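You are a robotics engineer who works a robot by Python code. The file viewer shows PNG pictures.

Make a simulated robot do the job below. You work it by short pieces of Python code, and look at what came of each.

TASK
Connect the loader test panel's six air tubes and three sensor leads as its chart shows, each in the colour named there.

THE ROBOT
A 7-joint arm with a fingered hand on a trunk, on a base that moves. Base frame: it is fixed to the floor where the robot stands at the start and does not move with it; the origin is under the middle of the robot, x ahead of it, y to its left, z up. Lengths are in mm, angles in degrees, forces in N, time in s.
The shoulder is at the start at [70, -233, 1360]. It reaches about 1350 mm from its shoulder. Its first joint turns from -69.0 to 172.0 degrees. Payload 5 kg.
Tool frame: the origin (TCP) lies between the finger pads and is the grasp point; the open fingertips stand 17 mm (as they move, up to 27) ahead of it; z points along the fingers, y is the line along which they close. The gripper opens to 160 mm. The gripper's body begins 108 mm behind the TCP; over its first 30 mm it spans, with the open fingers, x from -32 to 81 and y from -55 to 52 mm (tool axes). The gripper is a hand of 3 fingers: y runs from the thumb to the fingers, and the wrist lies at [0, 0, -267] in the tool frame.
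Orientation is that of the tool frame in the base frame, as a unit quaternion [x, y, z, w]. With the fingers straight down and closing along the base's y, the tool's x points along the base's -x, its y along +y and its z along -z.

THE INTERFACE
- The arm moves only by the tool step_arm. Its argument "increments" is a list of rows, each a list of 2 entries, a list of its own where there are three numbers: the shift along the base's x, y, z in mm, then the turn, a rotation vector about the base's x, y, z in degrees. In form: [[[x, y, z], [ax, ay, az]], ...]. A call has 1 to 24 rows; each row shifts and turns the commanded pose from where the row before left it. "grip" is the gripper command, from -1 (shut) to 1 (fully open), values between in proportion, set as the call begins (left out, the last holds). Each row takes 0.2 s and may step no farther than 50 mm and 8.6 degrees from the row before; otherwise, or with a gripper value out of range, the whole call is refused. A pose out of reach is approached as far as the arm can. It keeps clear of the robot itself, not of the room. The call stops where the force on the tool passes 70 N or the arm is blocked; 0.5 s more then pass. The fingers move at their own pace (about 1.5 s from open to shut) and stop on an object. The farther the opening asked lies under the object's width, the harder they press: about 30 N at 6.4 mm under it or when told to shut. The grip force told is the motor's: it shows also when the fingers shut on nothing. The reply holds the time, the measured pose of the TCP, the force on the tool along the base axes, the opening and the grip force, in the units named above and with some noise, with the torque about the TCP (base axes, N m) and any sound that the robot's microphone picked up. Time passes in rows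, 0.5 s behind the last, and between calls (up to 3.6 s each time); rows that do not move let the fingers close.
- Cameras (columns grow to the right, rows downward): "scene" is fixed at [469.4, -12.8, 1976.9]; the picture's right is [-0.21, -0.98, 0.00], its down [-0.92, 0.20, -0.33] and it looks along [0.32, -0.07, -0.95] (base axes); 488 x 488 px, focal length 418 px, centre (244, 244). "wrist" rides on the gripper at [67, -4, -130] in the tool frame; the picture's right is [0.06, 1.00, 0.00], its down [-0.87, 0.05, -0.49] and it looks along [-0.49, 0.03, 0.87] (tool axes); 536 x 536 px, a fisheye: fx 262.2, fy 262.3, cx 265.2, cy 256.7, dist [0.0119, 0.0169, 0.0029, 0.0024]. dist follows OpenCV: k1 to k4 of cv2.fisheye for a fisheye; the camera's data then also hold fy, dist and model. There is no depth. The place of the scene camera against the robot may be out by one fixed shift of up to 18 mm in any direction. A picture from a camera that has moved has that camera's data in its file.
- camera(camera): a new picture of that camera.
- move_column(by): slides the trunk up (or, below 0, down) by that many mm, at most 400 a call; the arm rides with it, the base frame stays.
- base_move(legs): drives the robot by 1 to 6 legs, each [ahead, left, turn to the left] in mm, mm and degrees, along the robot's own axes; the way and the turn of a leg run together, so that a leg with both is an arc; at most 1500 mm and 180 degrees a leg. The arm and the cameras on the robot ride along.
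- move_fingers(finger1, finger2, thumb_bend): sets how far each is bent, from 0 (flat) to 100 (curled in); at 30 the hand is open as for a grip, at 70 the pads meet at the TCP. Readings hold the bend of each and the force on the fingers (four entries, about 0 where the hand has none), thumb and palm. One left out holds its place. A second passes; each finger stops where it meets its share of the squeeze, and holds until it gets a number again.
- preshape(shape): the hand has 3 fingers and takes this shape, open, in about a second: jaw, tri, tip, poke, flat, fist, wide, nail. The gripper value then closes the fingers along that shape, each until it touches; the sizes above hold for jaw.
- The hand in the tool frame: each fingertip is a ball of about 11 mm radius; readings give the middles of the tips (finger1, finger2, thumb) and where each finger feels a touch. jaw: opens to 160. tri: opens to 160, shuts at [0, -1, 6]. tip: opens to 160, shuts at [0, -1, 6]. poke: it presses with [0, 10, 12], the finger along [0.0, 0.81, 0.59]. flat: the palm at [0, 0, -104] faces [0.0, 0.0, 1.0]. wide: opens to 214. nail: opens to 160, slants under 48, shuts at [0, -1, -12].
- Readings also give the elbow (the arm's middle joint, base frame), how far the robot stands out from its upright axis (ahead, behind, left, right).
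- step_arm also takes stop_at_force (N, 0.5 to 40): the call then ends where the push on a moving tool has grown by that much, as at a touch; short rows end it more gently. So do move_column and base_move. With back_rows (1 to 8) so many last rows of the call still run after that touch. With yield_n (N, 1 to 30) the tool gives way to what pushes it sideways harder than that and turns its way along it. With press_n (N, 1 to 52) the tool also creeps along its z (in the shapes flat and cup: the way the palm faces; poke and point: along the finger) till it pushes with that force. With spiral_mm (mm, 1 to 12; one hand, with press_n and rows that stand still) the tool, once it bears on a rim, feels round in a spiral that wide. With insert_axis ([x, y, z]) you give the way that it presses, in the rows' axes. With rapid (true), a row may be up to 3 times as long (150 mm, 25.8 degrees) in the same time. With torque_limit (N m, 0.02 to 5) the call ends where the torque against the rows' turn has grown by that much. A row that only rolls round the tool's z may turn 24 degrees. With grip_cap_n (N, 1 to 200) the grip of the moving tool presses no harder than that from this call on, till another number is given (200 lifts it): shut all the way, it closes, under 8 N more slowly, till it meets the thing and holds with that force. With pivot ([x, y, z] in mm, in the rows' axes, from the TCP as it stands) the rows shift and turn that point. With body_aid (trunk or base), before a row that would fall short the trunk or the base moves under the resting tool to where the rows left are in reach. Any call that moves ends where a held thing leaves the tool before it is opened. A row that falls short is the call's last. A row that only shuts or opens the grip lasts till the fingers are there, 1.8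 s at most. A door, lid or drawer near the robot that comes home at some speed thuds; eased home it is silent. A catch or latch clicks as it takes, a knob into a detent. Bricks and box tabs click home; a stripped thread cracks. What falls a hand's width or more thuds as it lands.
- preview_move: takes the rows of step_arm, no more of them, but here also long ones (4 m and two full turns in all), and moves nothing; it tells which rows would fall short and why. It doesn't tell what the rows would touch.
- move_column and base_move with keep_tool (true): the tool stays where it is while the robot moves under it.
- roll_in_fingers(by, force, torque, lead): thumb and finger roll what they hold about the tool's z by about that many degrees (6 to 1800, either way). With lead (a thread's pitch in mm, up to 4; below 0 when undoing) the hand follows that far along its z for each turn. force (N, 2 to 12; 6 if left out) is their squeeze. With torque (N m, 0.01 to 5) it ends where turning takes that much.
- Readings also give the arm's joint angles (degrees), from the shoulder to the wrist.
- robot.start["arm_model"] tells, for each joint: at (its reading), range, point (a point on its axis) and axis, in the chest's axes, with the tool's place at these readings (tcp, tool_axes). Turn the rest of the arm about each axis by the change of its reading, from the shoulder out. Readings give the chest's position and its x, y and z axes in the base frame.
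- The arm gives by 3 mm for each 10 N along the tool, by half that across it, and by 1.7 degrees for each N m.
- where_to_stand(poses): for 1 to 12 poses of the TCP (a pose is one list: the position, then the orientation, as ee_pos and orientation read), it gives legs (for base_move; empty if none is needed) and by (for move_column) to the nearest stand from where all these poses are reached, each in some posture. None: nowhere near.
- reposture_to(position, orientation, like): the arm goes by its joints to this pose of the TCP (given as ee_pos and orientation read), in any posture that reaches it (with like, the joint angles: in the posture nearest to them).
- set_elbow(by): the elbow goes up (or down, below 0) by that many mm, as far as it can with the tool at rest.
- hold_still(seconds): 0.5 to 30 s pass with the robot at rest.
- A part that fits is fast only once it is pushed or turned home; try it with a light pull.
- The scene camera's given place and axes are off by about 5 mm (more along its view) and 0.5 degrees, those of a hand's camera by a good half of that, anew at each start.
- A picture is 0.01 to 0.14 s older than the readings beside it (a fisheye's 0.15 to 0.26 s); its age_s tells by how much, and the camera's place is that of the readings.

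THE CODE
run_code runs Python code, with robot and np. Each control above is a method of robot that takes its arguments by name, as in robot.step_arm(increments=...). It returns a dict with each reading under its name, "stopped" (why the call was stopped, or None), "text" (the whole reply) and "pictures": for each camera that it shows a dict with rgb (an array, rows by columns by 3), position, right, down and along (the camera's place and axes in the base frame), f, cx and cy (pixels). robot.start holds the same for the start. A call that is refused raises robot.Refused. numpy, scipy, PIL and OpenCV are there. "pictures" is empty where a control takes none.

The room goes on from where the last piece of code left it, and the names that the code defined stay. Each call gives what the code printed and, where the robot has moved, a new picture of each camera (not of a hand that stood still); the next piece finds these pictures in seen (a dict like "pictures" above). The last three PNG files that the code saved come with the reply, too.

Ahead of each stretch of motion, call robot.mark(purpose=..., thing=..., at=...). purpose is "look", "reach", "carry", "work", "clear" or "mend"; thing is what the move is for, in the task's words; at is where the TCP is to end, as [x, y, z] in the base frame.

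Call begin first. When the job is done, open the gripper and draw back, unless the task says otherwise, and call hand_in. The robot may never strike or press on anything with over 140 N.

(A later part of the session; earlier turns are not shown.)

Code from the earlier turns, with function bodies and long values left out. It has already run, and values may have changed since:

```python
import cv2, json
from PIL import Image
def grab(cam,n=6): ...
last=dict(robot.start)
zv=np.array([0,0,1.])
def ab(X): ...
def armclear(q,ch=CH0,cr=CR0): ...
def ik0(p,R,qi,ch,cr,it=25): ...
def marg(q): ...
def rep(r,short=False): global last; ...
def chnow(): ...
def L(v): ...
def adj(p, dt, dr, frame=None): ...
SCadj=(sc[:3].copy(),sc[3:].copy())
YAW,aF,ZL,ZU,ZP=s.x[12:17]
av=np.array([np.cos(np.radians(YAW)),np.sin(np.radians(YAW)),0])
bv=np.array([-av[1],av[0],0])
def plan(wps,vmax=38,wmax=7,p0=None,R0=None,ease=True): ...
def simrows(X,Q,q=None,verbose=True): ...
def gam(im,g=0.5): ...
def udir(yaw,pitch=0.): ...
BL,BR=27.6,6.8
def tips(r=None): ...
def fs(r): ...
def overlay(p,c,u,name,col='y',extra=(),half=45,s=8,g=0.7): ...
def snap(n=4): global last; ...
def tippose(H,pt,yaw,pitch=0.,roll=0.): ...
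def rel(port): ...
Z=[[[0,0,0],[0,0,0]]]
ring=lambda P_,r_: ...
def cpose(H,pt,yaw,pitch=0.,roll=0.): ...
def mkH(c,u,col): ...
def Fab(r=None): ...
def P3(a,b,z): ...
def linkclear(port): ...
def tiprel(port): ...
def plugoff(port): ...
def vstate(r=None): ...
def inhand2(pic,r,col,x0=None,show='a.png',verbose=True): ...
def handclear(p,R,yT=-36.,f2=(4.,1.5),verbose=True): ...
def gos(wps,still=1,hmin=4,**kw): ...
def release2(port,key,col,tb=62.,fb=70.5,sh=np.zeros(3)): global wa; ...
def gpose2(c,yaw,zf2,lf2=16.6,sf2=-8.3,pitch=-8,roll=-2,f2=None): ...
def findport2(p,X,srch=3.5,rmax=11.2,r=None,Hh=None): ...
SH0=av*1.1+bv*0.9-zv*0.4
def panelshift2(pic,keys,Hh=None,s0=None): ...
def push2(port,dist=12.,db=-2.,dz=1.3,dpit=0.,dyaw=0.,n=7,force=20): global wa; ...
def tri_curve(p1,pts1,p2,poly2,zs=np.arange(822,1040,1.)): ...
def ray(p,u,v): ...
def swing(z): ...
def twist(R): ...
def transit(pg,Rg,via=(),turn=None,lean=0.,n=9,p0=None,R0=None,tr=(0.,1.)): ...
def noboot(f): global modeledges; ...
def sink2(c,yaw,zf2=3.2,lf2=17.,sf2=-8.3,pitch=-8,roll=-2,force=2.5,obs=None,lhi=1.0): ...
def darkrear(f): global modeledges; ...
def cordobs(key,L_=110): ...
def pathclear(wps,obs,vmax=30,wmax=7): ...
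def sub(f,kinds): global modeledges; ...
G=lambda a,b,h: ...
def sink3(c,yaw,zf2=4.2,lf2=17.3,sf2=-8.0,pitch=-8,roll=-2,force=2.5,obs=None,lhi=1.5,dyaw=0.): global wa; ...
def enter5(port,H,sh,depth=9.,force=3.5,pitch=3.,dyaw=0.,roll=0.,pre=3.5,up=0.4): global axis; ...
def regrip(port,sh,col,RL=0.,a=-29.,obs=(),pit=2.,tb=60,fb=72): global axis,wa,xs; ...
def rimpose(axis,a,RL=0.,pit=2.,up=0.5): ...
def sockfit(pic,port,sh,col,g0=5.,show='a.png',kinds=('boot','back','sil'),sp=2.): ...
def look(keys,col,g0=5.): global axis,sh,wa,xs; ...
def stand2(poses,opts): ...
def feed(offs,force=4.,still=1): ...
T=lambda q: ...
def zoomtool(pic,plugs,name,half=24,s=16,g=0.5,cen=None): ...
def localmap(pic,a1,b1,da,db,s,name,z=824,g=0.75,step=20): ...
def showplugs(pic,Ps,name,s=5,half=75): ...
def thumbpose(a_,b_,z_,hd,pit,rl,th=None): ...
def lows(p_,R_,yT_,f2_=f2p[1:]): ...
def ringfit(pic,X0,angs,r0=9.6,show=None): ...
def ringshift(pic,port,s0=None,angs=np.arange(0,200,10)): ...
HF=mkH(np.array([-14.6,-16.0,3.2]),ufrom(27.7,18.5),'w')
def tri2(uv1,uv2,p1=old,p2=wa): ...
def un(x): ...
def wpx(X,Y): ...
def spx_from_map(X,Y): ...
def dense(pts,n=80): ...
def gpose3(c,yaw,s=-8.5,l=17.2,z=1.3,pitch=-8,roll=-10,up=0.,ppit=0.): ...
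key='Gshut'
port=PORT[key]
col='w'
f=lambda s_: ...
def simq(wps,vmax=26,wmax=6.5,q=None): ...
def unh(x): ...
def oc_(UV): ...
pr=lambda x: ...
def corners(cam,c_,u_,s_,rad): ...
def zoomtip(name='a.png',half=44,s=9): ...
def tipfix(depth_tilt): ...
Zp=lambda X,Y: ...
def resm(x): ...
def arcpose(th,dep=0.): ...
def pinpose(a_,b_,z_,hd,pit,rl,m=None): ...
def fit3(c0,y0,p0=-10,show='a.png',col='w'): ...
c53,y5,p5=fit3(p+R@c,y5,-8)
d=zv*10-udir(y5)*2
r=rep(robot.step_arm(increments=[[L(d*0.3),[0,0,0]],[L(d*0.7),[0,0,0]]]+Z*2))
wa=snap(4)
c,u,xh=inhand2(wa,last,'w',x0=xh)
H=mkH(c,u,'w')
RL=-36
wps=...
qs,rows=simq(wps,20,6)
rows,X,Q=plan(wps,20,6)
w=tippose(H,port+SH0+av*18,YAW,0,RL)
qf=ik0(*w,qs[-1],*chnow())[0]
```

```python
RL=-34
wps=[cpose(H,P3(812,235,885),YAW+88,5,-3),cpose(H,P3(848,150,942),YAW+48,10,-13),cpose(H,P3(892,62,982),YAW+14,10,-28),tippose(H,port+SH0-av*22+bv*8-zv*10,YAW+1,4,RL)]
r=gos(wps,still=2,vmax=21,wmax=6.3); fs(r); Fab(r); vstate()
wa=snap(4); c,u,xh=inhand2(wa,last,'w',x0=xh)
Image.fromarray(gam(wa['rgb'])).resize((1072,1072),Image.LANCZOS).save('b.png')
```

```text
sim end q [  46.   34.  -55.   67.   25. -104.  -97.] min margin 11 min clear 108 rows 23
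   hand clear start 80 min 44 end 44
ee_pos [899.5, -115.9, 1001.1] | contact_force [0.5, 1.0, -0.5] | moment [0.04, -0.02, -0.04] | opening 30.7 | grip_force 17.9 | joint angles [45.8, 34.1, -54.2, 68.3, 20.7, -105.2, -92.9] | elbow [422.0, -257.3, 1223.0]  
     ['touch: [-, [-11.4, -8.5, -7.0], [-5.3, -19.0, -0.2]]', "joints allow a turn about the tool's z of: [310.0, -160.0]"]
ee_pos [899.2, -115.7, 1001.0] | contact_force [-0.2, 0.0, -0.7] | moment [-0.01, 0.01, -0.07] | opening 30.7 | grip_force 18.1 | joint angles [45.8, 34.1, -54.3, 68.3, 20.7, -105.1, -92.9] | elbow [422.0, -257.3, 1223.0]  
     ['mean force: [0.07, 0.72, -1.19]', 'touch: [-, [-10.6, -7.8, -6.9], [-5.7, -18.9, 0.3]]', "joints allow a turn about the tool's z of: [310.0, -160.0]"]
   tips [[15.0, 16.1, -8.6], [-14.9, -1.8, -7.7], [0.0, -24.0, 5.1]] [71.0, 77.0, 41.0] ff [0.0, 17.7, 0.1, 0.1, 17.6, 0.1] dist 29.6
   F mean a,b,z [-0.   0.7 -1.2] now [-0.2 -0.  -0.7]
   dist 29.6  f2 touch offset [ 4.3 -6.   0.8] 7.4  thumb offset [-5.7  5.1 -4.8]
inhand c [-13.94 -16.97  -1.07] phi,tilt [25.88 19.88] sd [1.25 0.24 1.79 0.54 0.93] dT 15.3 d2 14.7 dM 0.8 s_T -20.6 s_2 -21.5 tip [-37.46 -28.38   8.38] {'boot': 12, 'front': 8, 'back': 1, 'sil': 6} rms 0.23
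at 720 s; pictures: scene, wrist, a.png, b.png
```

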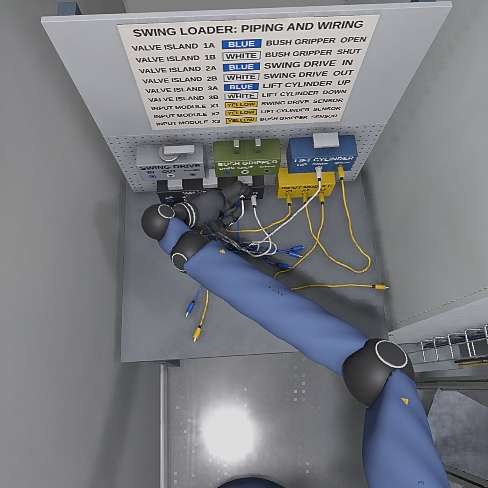

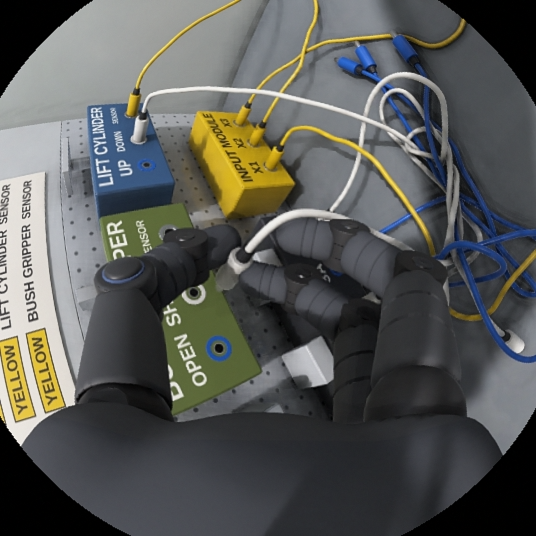

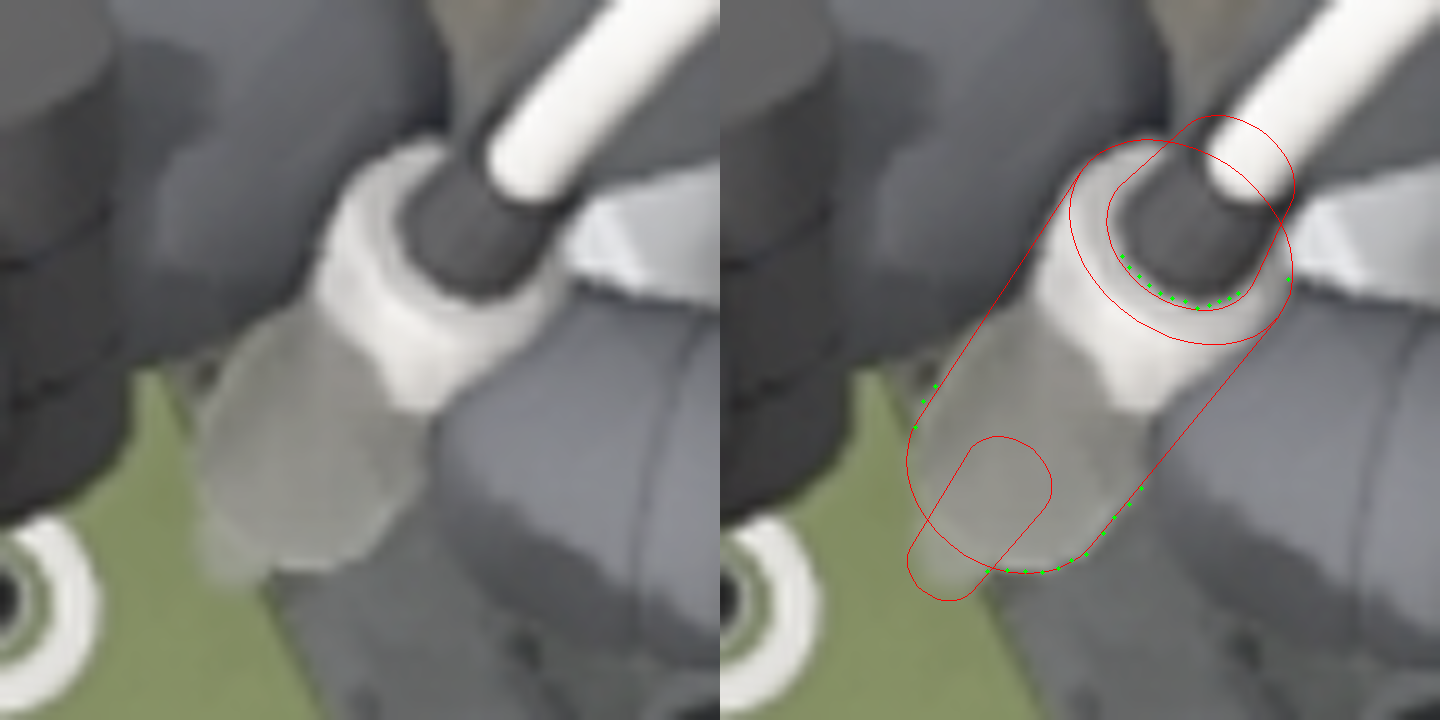

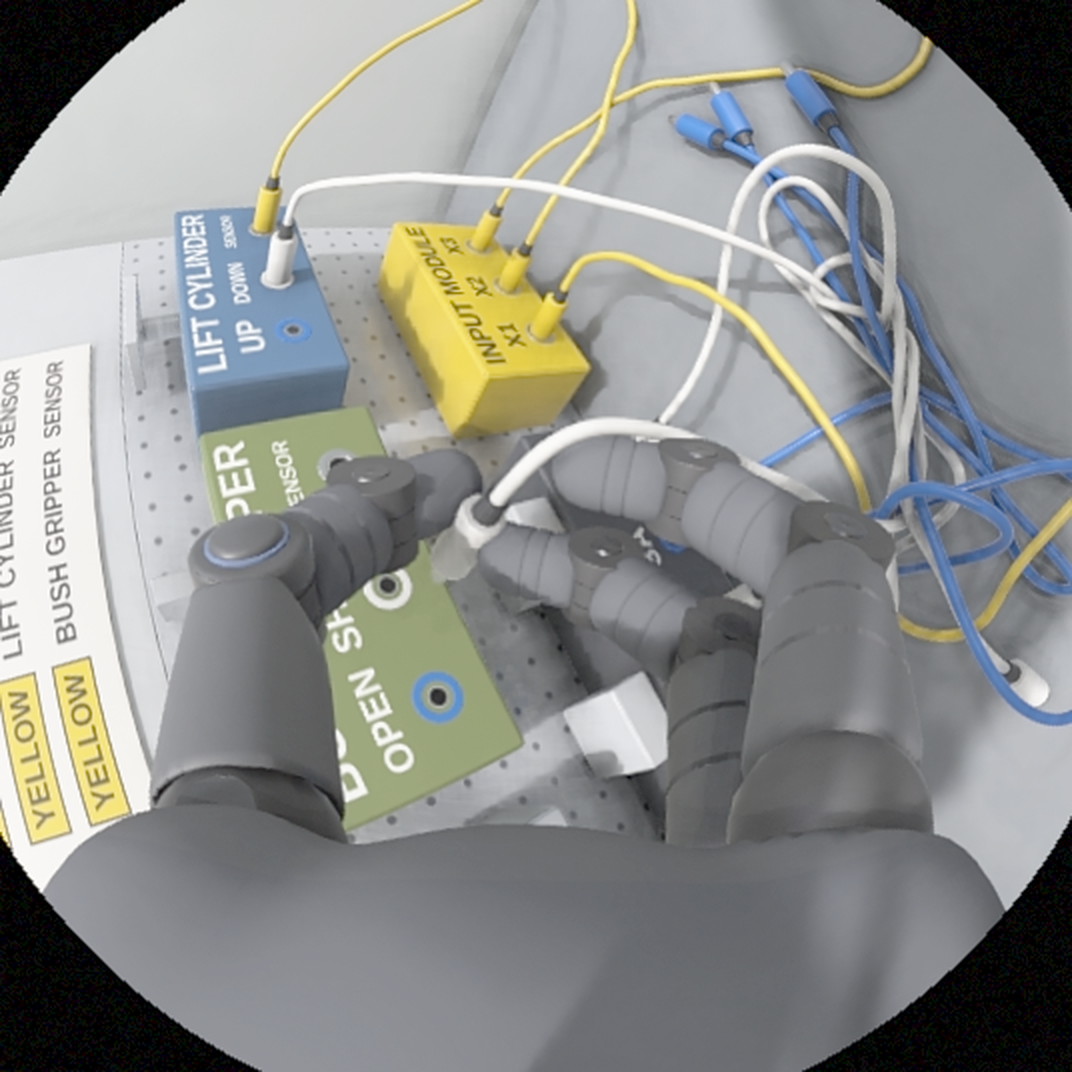

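```python
H=mkH(c,u,'w'); sh=panelshift2(wa,['Gshut','Gopen','Lup'],s0=SH0); axis=port+sh; rel(axis)
w=tippose(H,axis-av*5.5+zv*0.3,YAW,0,RL)
robot.mark(purpose='work',thing='white plug in BUSH GRIPPER SHUT',at=L(tippose(H,axis+av*14,YAW,0,RL)[0]))
r=gos([(w[0]-av*5-zv*1.5,w[1]),w],still=2,vmax=6,wmax=3); fs(r); Fab(r); vstate()
wa=snap(6); c,u,xh=inhand2(wa,last,'w',x0=xh,show='b.png'); H=mkH(c,u,'w')
sh=panelshift2(wa,['Gshut','Gopen','Lup'],Hh=H,s0=SH0); axis=port+sh; rel(axis); o_=zoomtip(); print(linkclear(axis)); tiprel(axis)
```

```text
Gopen [ 0.5 -1. ] cost 0.01 vis 1.00
      Lup [-0.4 -1.1] cost 0.02 vis 1.00
   panel shift a,b,z [ 0.4  1.4 -1.2] cost 0.8
   tip rel. port: along -25.4 left 12.3 up -7.8 | yaw 1.6 pitch 5.7
sim end q [  47.   32.  -48.   62.   18. -105.  -98.] min margin 9 min clear 73 rows 7
   hand clear start 46 min 26 end 26
ee_pos [915.4, -129.2, 1012.9] | contact_force [-1.3, 0.3, -1.4] | moment [0.01, -0.02, -0.03] | opening 31.4 | grip_force 18.1 | joint angles [47.0, 32.2, -49.0, 63.6, 17.7, -106.1, -97.5] | elbow [429.1, -237.0, 1227.4]  
     ['mean force: [0.09, 0.86, -1.65]', 'touch: [-, [-10.4, -7.5, -4.2], [-5.0, -18.4, 0.8]]', "joints allow a turn about the tool's z of: [320.0, -150.0]"]
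   tips [[15.0, 16.1, -8.6], [-15.0, -1.4, -7.1], [0.0, -24.0, 5.1]] [71.0, 77.0, 65.0] ff [0.1, 18.7, 0.0, 0.0, 18.0, 0.0] dist 29.7
   F mean a,b,z [-0.   0.9 -1.6] now [-1.3  0.1 -1.4]
   dist 29.7  f2 touch offset [ 4.6 -6.1  2.9] 8.2  thumb offset [-5.   5.6 -4.3]
inhand c [-15.41 -17.     1.29] phi,tilt [26.93 17.86] sd [1.   0.18 1.43 0.5  0.77] dT 14.9 d2 14.9 dM 0.2 s_T -22.7 s_2 -23.4 tip [-39.   -28.98   9.82] {'boot': 12, 'front': 13, 'back': 2, 'sil': 6} rms 0.48
      Gshut [-1.5 -1.3] cost 0.07 vis 0.42
      Gopen [-1.2 -1.5] cost 0.04 vis 1.00
      Lup [-2.5 -1.4] cost 0.03 vis 1.00
   panel shift a,b,z [ 0.  -0.2 -1.3] cost 1.7
   tip rel. port: along -2.9 left -0.4 up 0.1 | yaw 0.9 pitch 2.2
31.667183843044086
    f2 [-40.3  12.5  -7.5] th [-39.5 -15.    3.7] touch-f2 [-40.7   5.1  -4.2] touch-th [-39.1  -6.7   1.6]
at 722 s; pictures: scene, wrist, b.png, a.png
```

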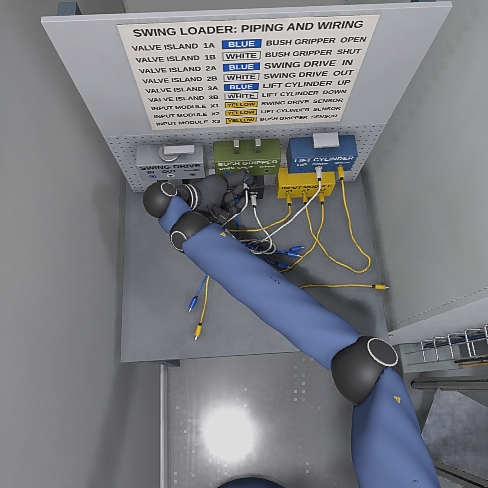

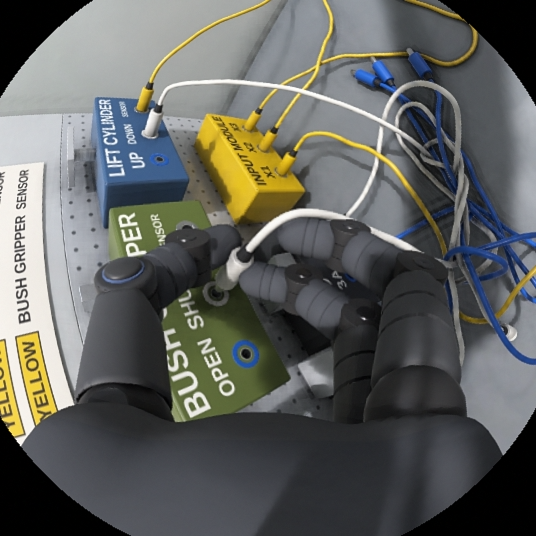

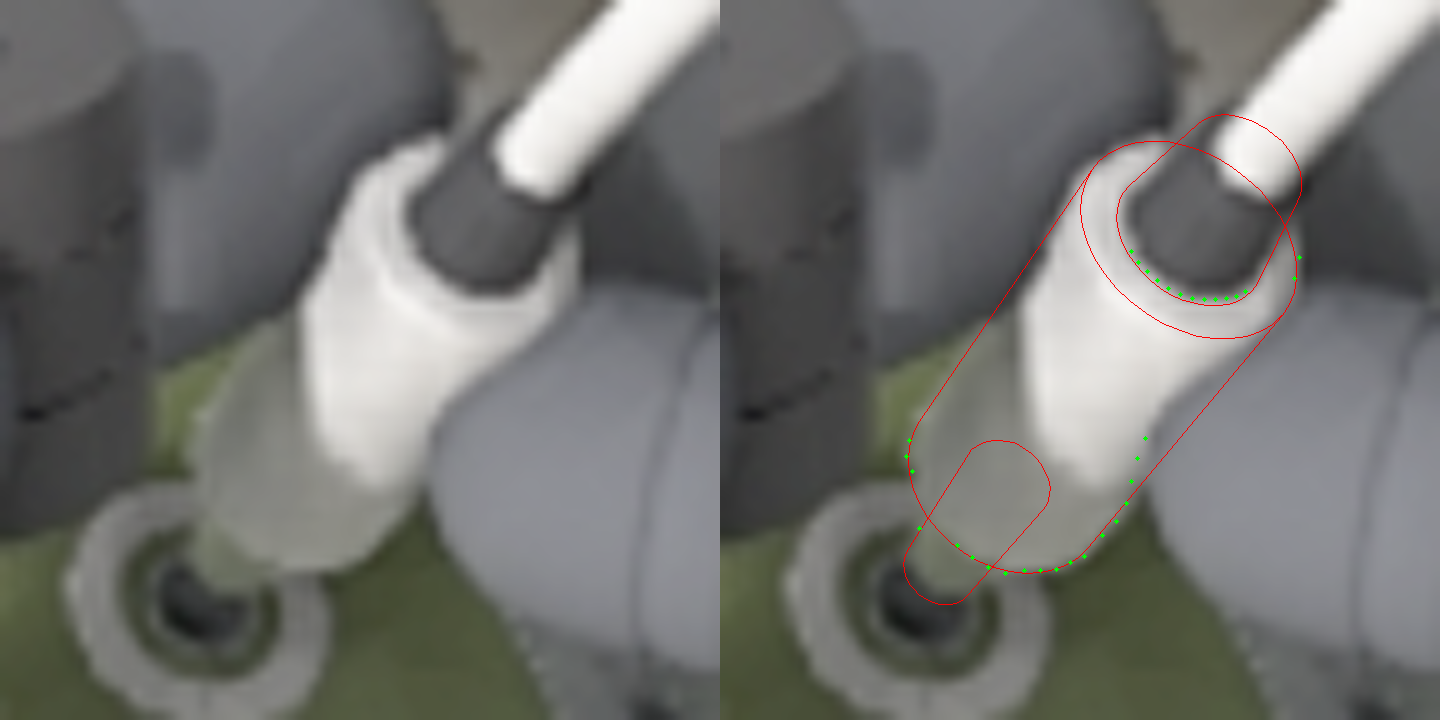

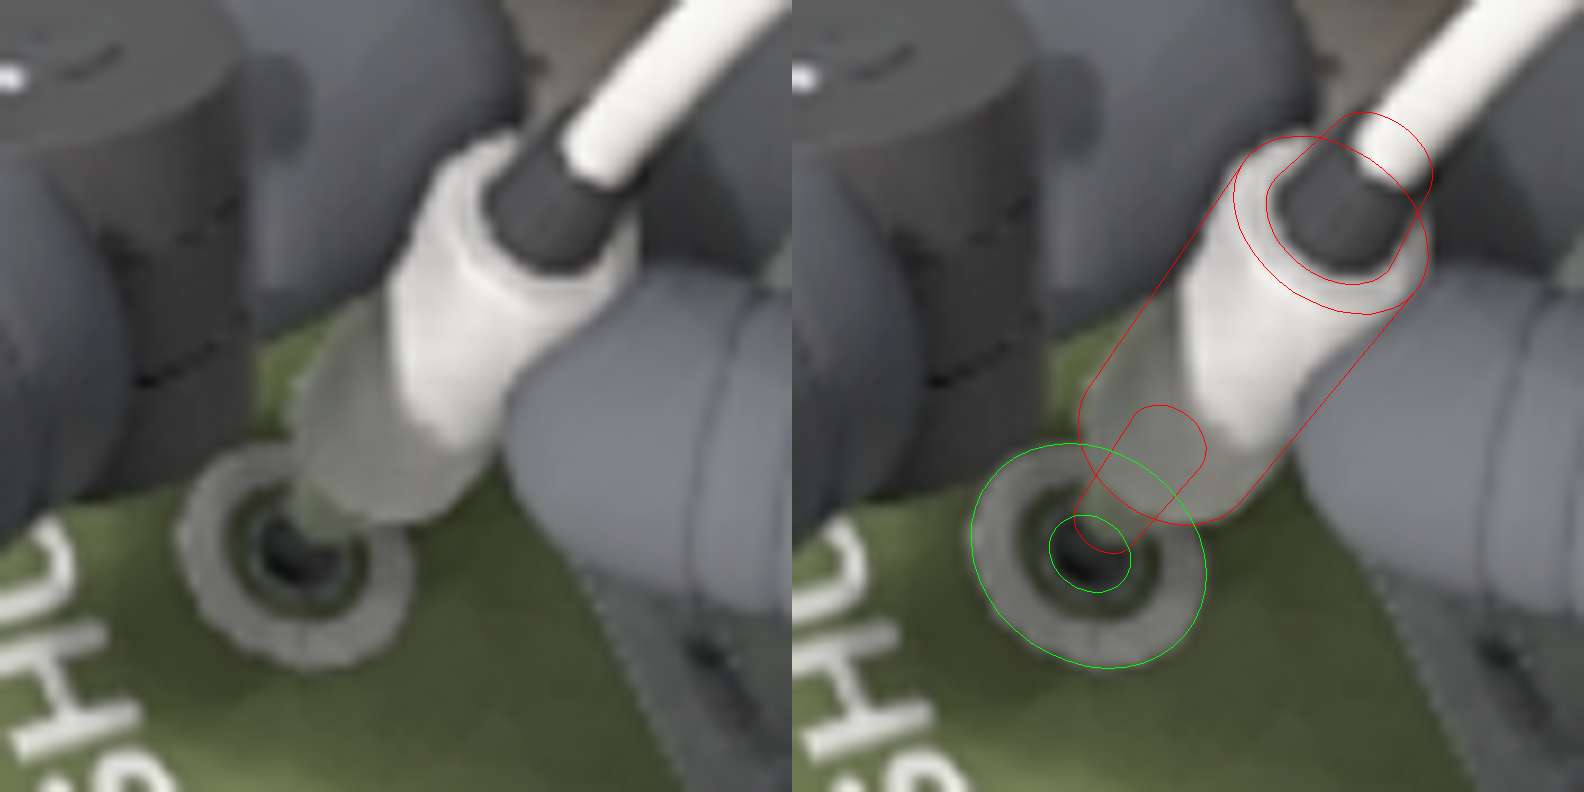

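```python
r=feed([(1.5,0.4,0,0),(3.2,0.4,0,0),(5,0.4,0.1,0),(6.8,0.5,0.4,0),(8.6,0.5,0.8,0),(10.4,0.5,1.1,0),(12.2,0.5,1.3,0)],force=6,still=2)
wa=snap(4); sh=panelshift2(wa,['Gopen','Lup'],s0=SH0); axis=port+sh; rel(axis); o_=zoomtip(); print(linkclear(axis)); tiprel(axis); plugoff(axis)
```

```text
hand clear {'f1': 51.3, 'f2': 16.4, 'th': 14.1, 'body': 33.7}
   link 19.4
ee_pos [925.1, -129.3, 1014.2] | contact_force [-2.8, 1.6, -1.2] | moment [0.0, -0.05, 0.02] | opening 31.0 | grip_force 18.5 | joint angles [47.8, 31.5, -48.6, 61.4, 17.0, -104.9, -97.7] | elbow [437.3, -229.4, 1229.7]  
     ['mean force: [-3.77, 1.49, -2.12]', 'touch: [-, [-12.6, -6.2, -5.3], [-5.7, -18.1, 1.6]]', "joints allow a turn about the tool's z of: [330.0, -160.0]"]
   tips [[15.0, 16.1, -8.6], [-15.0, -1.4, -7.1], [-0.1, -22.7, 5.2]] [71.0, 77.0, 65.0] ff [0.1, 19.0, 0.1, 0.1, 18.0, 0.0] dist 28.8
   F mean a,b,z [-3.9  0.9 -2.1] now [-3.   1.2 -1.2]
   dist 28.8  f2 touch offset [ 2.4 -4.8  1.8] 5.7  thumb offset [-5.6  4.6 -3.6]
      Gopen [-0.4  0.4] cost 0.10 vis 1.00
      Lup [0.7 0.8] cost 0.04 vis 1.00
   panel shift a,b,z [ 1.7  0.5 -0.2] cost 1.0
   tip rel. port: along 7.6 left -0.1 up 1.5 | yaw 0.9 pitch 2.2
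21.485308880752722
    f2 [-29.8  12.8  -6.1] th [-29.4 -14.1   4.1] touch-f2 [-29.2   7.9  -3.3] touch-th [-27.8  -6.4   2.2]
   touch mid rel. axis [-28.5   0.8  -0.6]
at 724 s; pictures: scene, wrist, a.png
```

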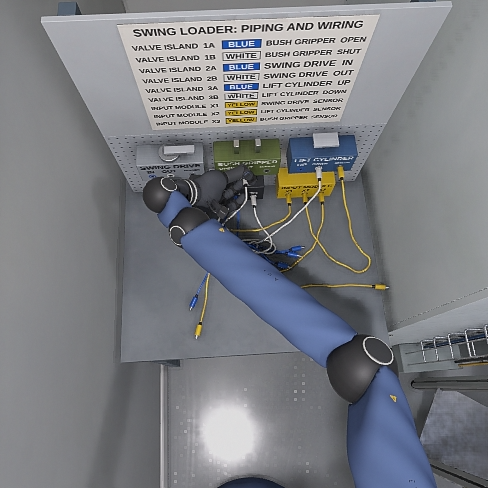

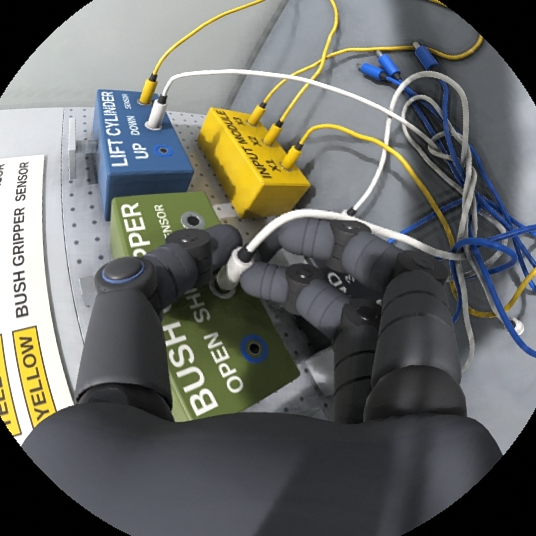

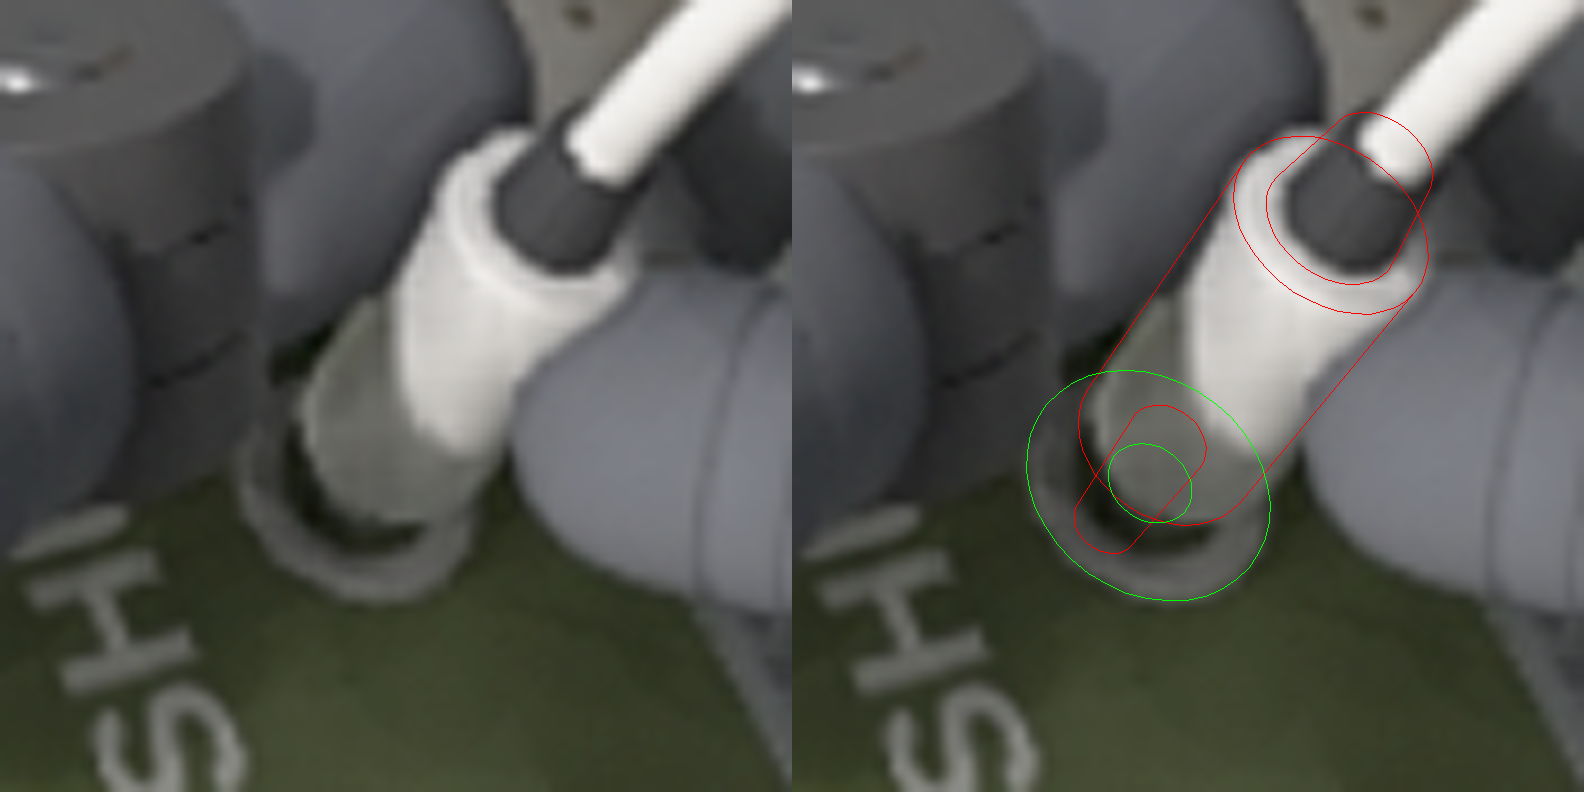

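```python
r=feed([(1.8,-0.4,0.4,0),(3.7,-0.7,0.7,0),(5.6,-0.9,0.9,0),(7.4,-1.1,1.2,0),(9.2,-1.3,1.5,0),(10.9,-1.5,1.8,0),(12.5,-1.6,2.1,0)],force=18,still=2)
wa=snap(4); sh=panelshift2(wa,['Gopen','Lup'],s0=SH0); axis=port+sh; tiprel(axis); print(linkclear(axis))
overlay(wa,axis-av*(BL/2),av,'a.png',col,extra=[ring(axis,9.6)])
```

```text
hand clear {'f1': 38.8, 'f2': 3.9, 'th': 1.9, 'body': 21.1}
   link 7.3
ee_pos [936.1, -133.8, 1015.3] | contact_force [-18.2, 2.7, -3.8] | moment [0.02, -0.17, 0.0] | opening 29.0 | grip_force 20.9 | joint angles [48.5, 30.8, -48.3, 59.3, 16.4, -103.6, -97.8] | elbow [436.0, -220.6, 1231.6]  
     ['mean force: [-16.68, 3.34, -4.14]', 'touch: [-, [-12.3, -6.3, -5.8], [-4.7, -15.7, -0.3]]', "joints allow a turn about the tool's z of: [330.0, -160.0]", 'heard: snap']
   tips [[14.9, 18.2, -9.2], [-15.6, 0.4, -7.0], [-0.6, -21.6, 5.1]] [71.0, 77.0, 66.0] ff [0.0, 21.3, 0.0, 0.0, 21.3, 0.0] dist 29.2
   F mean a,b,z [-17.    0.9  -4.1] now [-18.4   0.   -3.8]
   dist 29.2  f2 touch offset [ 3.3 -6.7  1.2] 7.6  thumb offset [-4.1  5.9 -5.4]
      Gopen [-0.4 -0.3] cost 0.02 vis 1.00
      Lup [ 0.4 -0.4] cost 0.04 vis 1.00
   panel shift a,b,z [ 1.6  0.5 -1.1] cost 0.5
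    f2 [-20.1  12.6  -6.5] th [-19.7 -14.5   4.3] touch-f2 [-19.8   6.8  -1.8] touch-th [-20.5  -5.7   2.8]
11.982876310360668
at 726 s; pictures: scene, wrist, a.png
```

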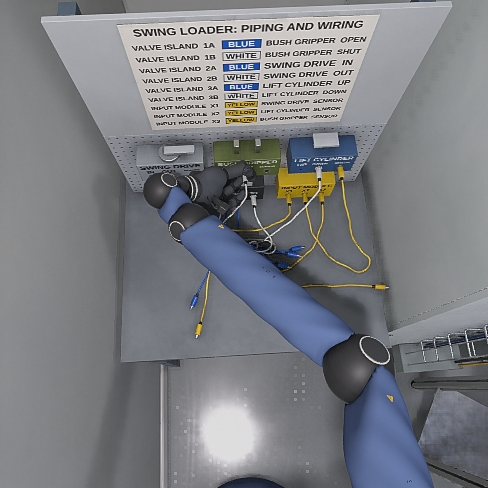

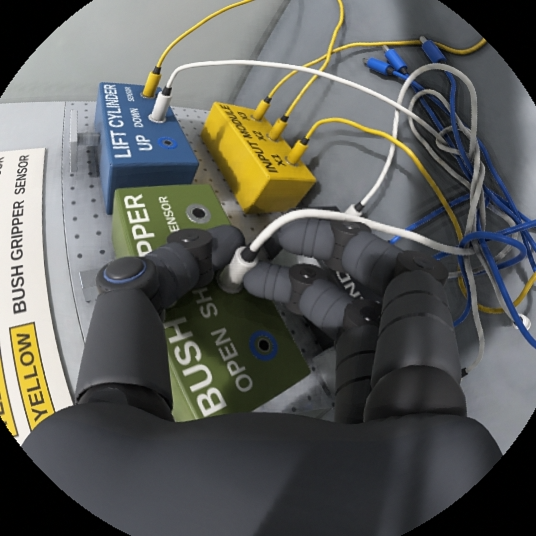

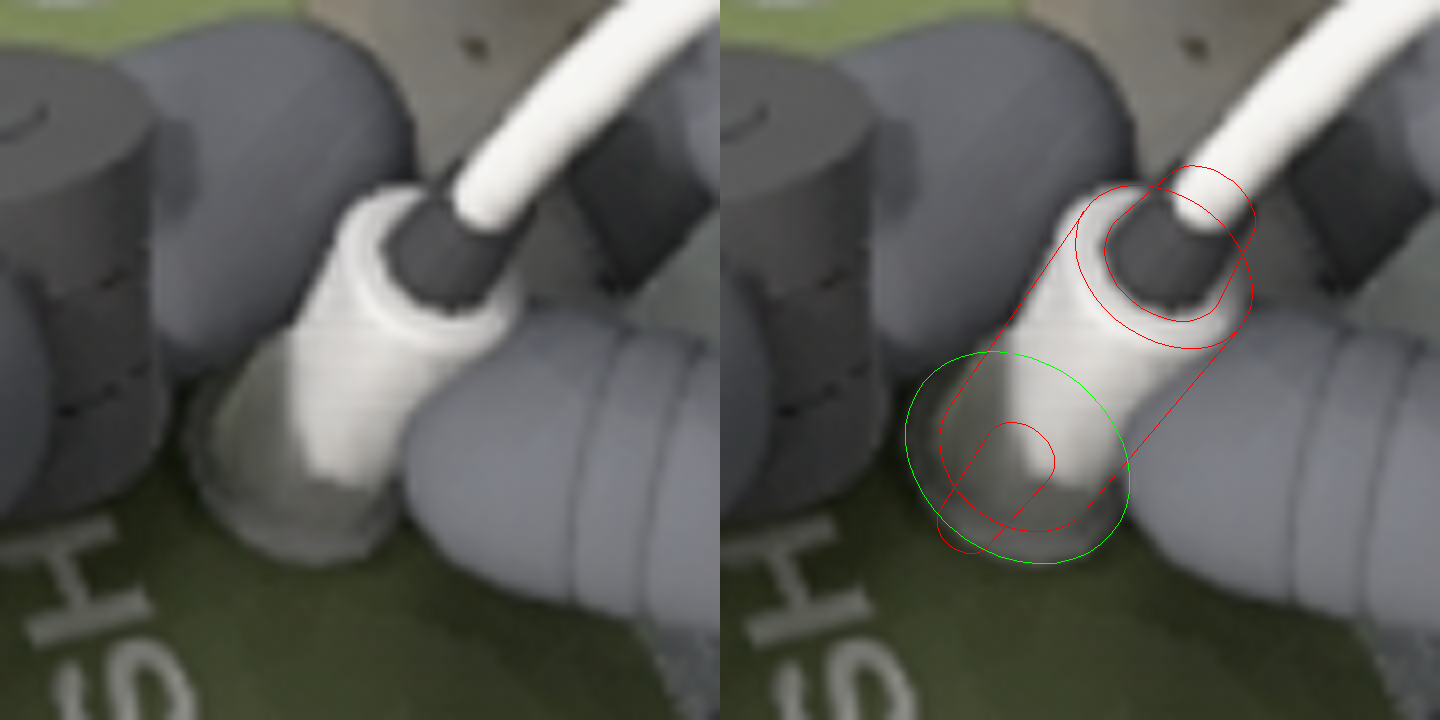

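```python
r=feed([(-2.2,0.3,-0.4,0),(-4.4,0.6,-0.8,0),(-6.2,0.8,-1.1,0),(-7.6,0.9,-1.3,0)],force=30,still=2)
wa=snap(3); sh=panelshift2(wa,['Gopen','Lup'],s0=SH0); axis=port+sh; tiprel(axis)
overlay(wa,axis-av*(BL/2),av,'a.png',col,extra=[ring(axis,9.6)])
```

```text
hand clear {'f1': 49.2, 'f2': 15.0, 'th': 12.6, 'body': 31.6}
   link 18.0
ee_pos [933.9, -132.6, 1013.8] | contact_force [3.6, 1.5, -2.6] | moment [-0.01, 0.0, -0.05] | opening 29.5 | grip_force 17.4 | joint angles [48.2, 31.2, -48.3, 60.3, 16.4, -104.1, -97.6] | elbow [436.7, -226.5, 1232.7]  
     ['mean force: [2.69, 0.51, -1.74]', 'touch: [-, [-12.0, -6.3, -5.0], [-5.4, -16.7, -0.2]]', "joints allow a turn about the tool's z of: [330.0, -160.0]"]
   tips [[14.5, 16.1, -8.8], [-15.6, 0.4, -7.0], [-0.3, -23.1, 5.0]] [71.0, 77.0, 66.0] ff [0.1, 18.6, 0.0, 0.0, 17.2, 0.0] dist 30.5
   F mean a,b,z [ 2.6  0.9 -1.7] now [ 3.3  2.  -2.6]
   dist 30.5  f2 touch offset [ 3.6 -6.7  2. ] 7.9  thumb offset [-5.1  6.4 -5.2]
      Gopen [-0.8  0. ] cost 0.02 vis 1.00
      Lup [-1.2  0.1] cost 0.04 vis 1.00
   panel shift a,b,z [ 0.8  0.1 -0.2] cost 0.4
    f2 [-21.5  13.1  -7.3] th [-20.7 -14.9   4.8] touch-f2 [-21.1   6.5  -3. ] touch-th [-20.8  -5.4   2.6]
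at 728 s; pictures: scene, wrist, a.png
```

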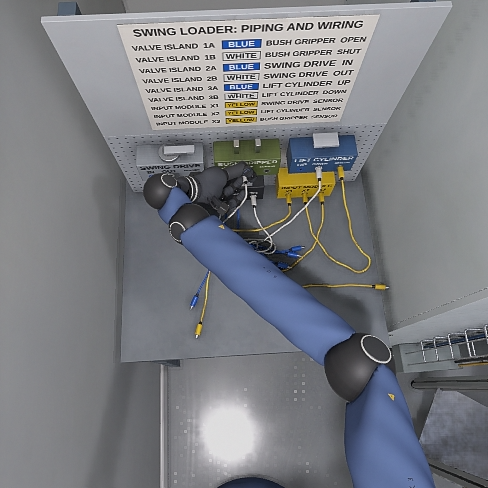

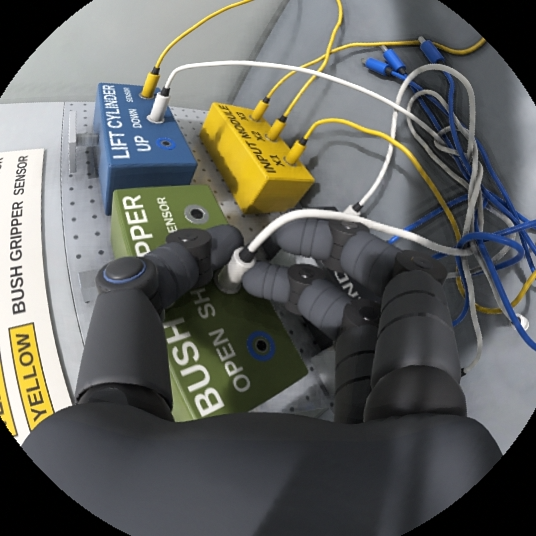

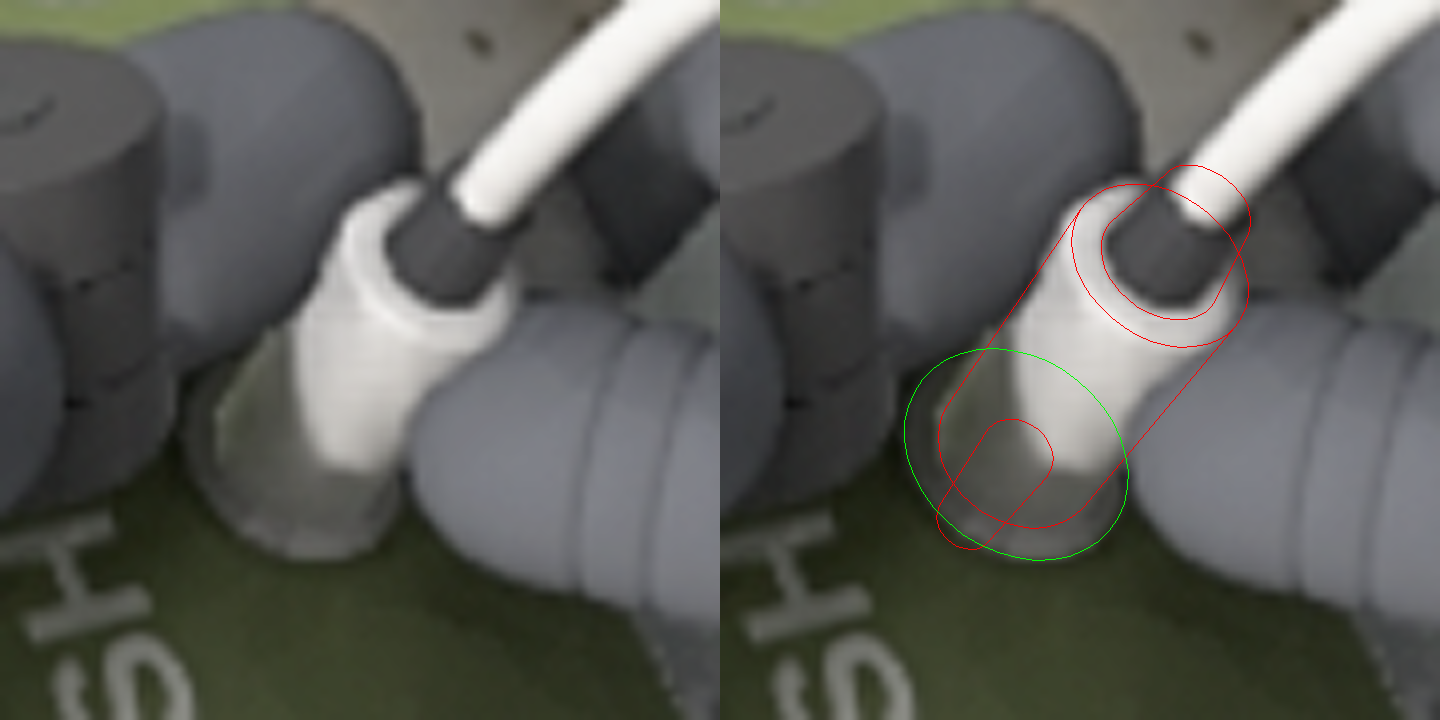

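```python
release2(port,key,col,59.5,72,sh)
wa=snap(6); sc=adj(grab('scene',8),*SCadj)
Image.fromarray(cv2.resize(gam(wa['rgb'],0.8)[170:350,200:500],None,fx=5,fy=5,interpolation=cv2.INTER_CUBIC)).save('a.png')
Image.fromarray(cv2.resize(gam(sc['rgb'],0.8)[150:260,180:290],None,fx=9,fy=9,interpolation=cv2.INTER_CUBIC)).save('c.png')
T_=tips(); print([np.round([*ab(t),t[2]]) for t in T_])
```

```text
ee_pos [932.5, -133.0, 1013.7] | contact_force [2.2, 0.3, -0.3] | moment [-0.01, 0.0, -0.07] | opening 39.9 | grip_force 0.0 | joint angles [48.2, 31.1, -48.3, 60.2, 16.4, -104.1, -97.6] | elbow [436.7, -226.5, 1232.7]  
     ['mean force: [1.97, 0.67, -1.03]']
   tips [[14.5, 16.1, -8.8], [-15.3, 6.1, 2.9], [0.0, -35.3, 4.7]] [72.0, 72.0, 58.0] ff [0.0, 0.0, 0.0, 0.0, 0.0, 0.1] dist 44.2
   F mean a,b,z [ 1.9  1.  -1. ] now [ 2.1  0.6 -0.3]
    f2 [-22.4   8.8 -19.1] th [-17.7 -21.1  13.1]
[array([ 919.,   12., 1008.]), array([ 953.,   14., 1005.]), array([ 957.,  -16., 1037.])]
at 729 s; pictures: scene, wrist, b.png, a.png, c.png
```

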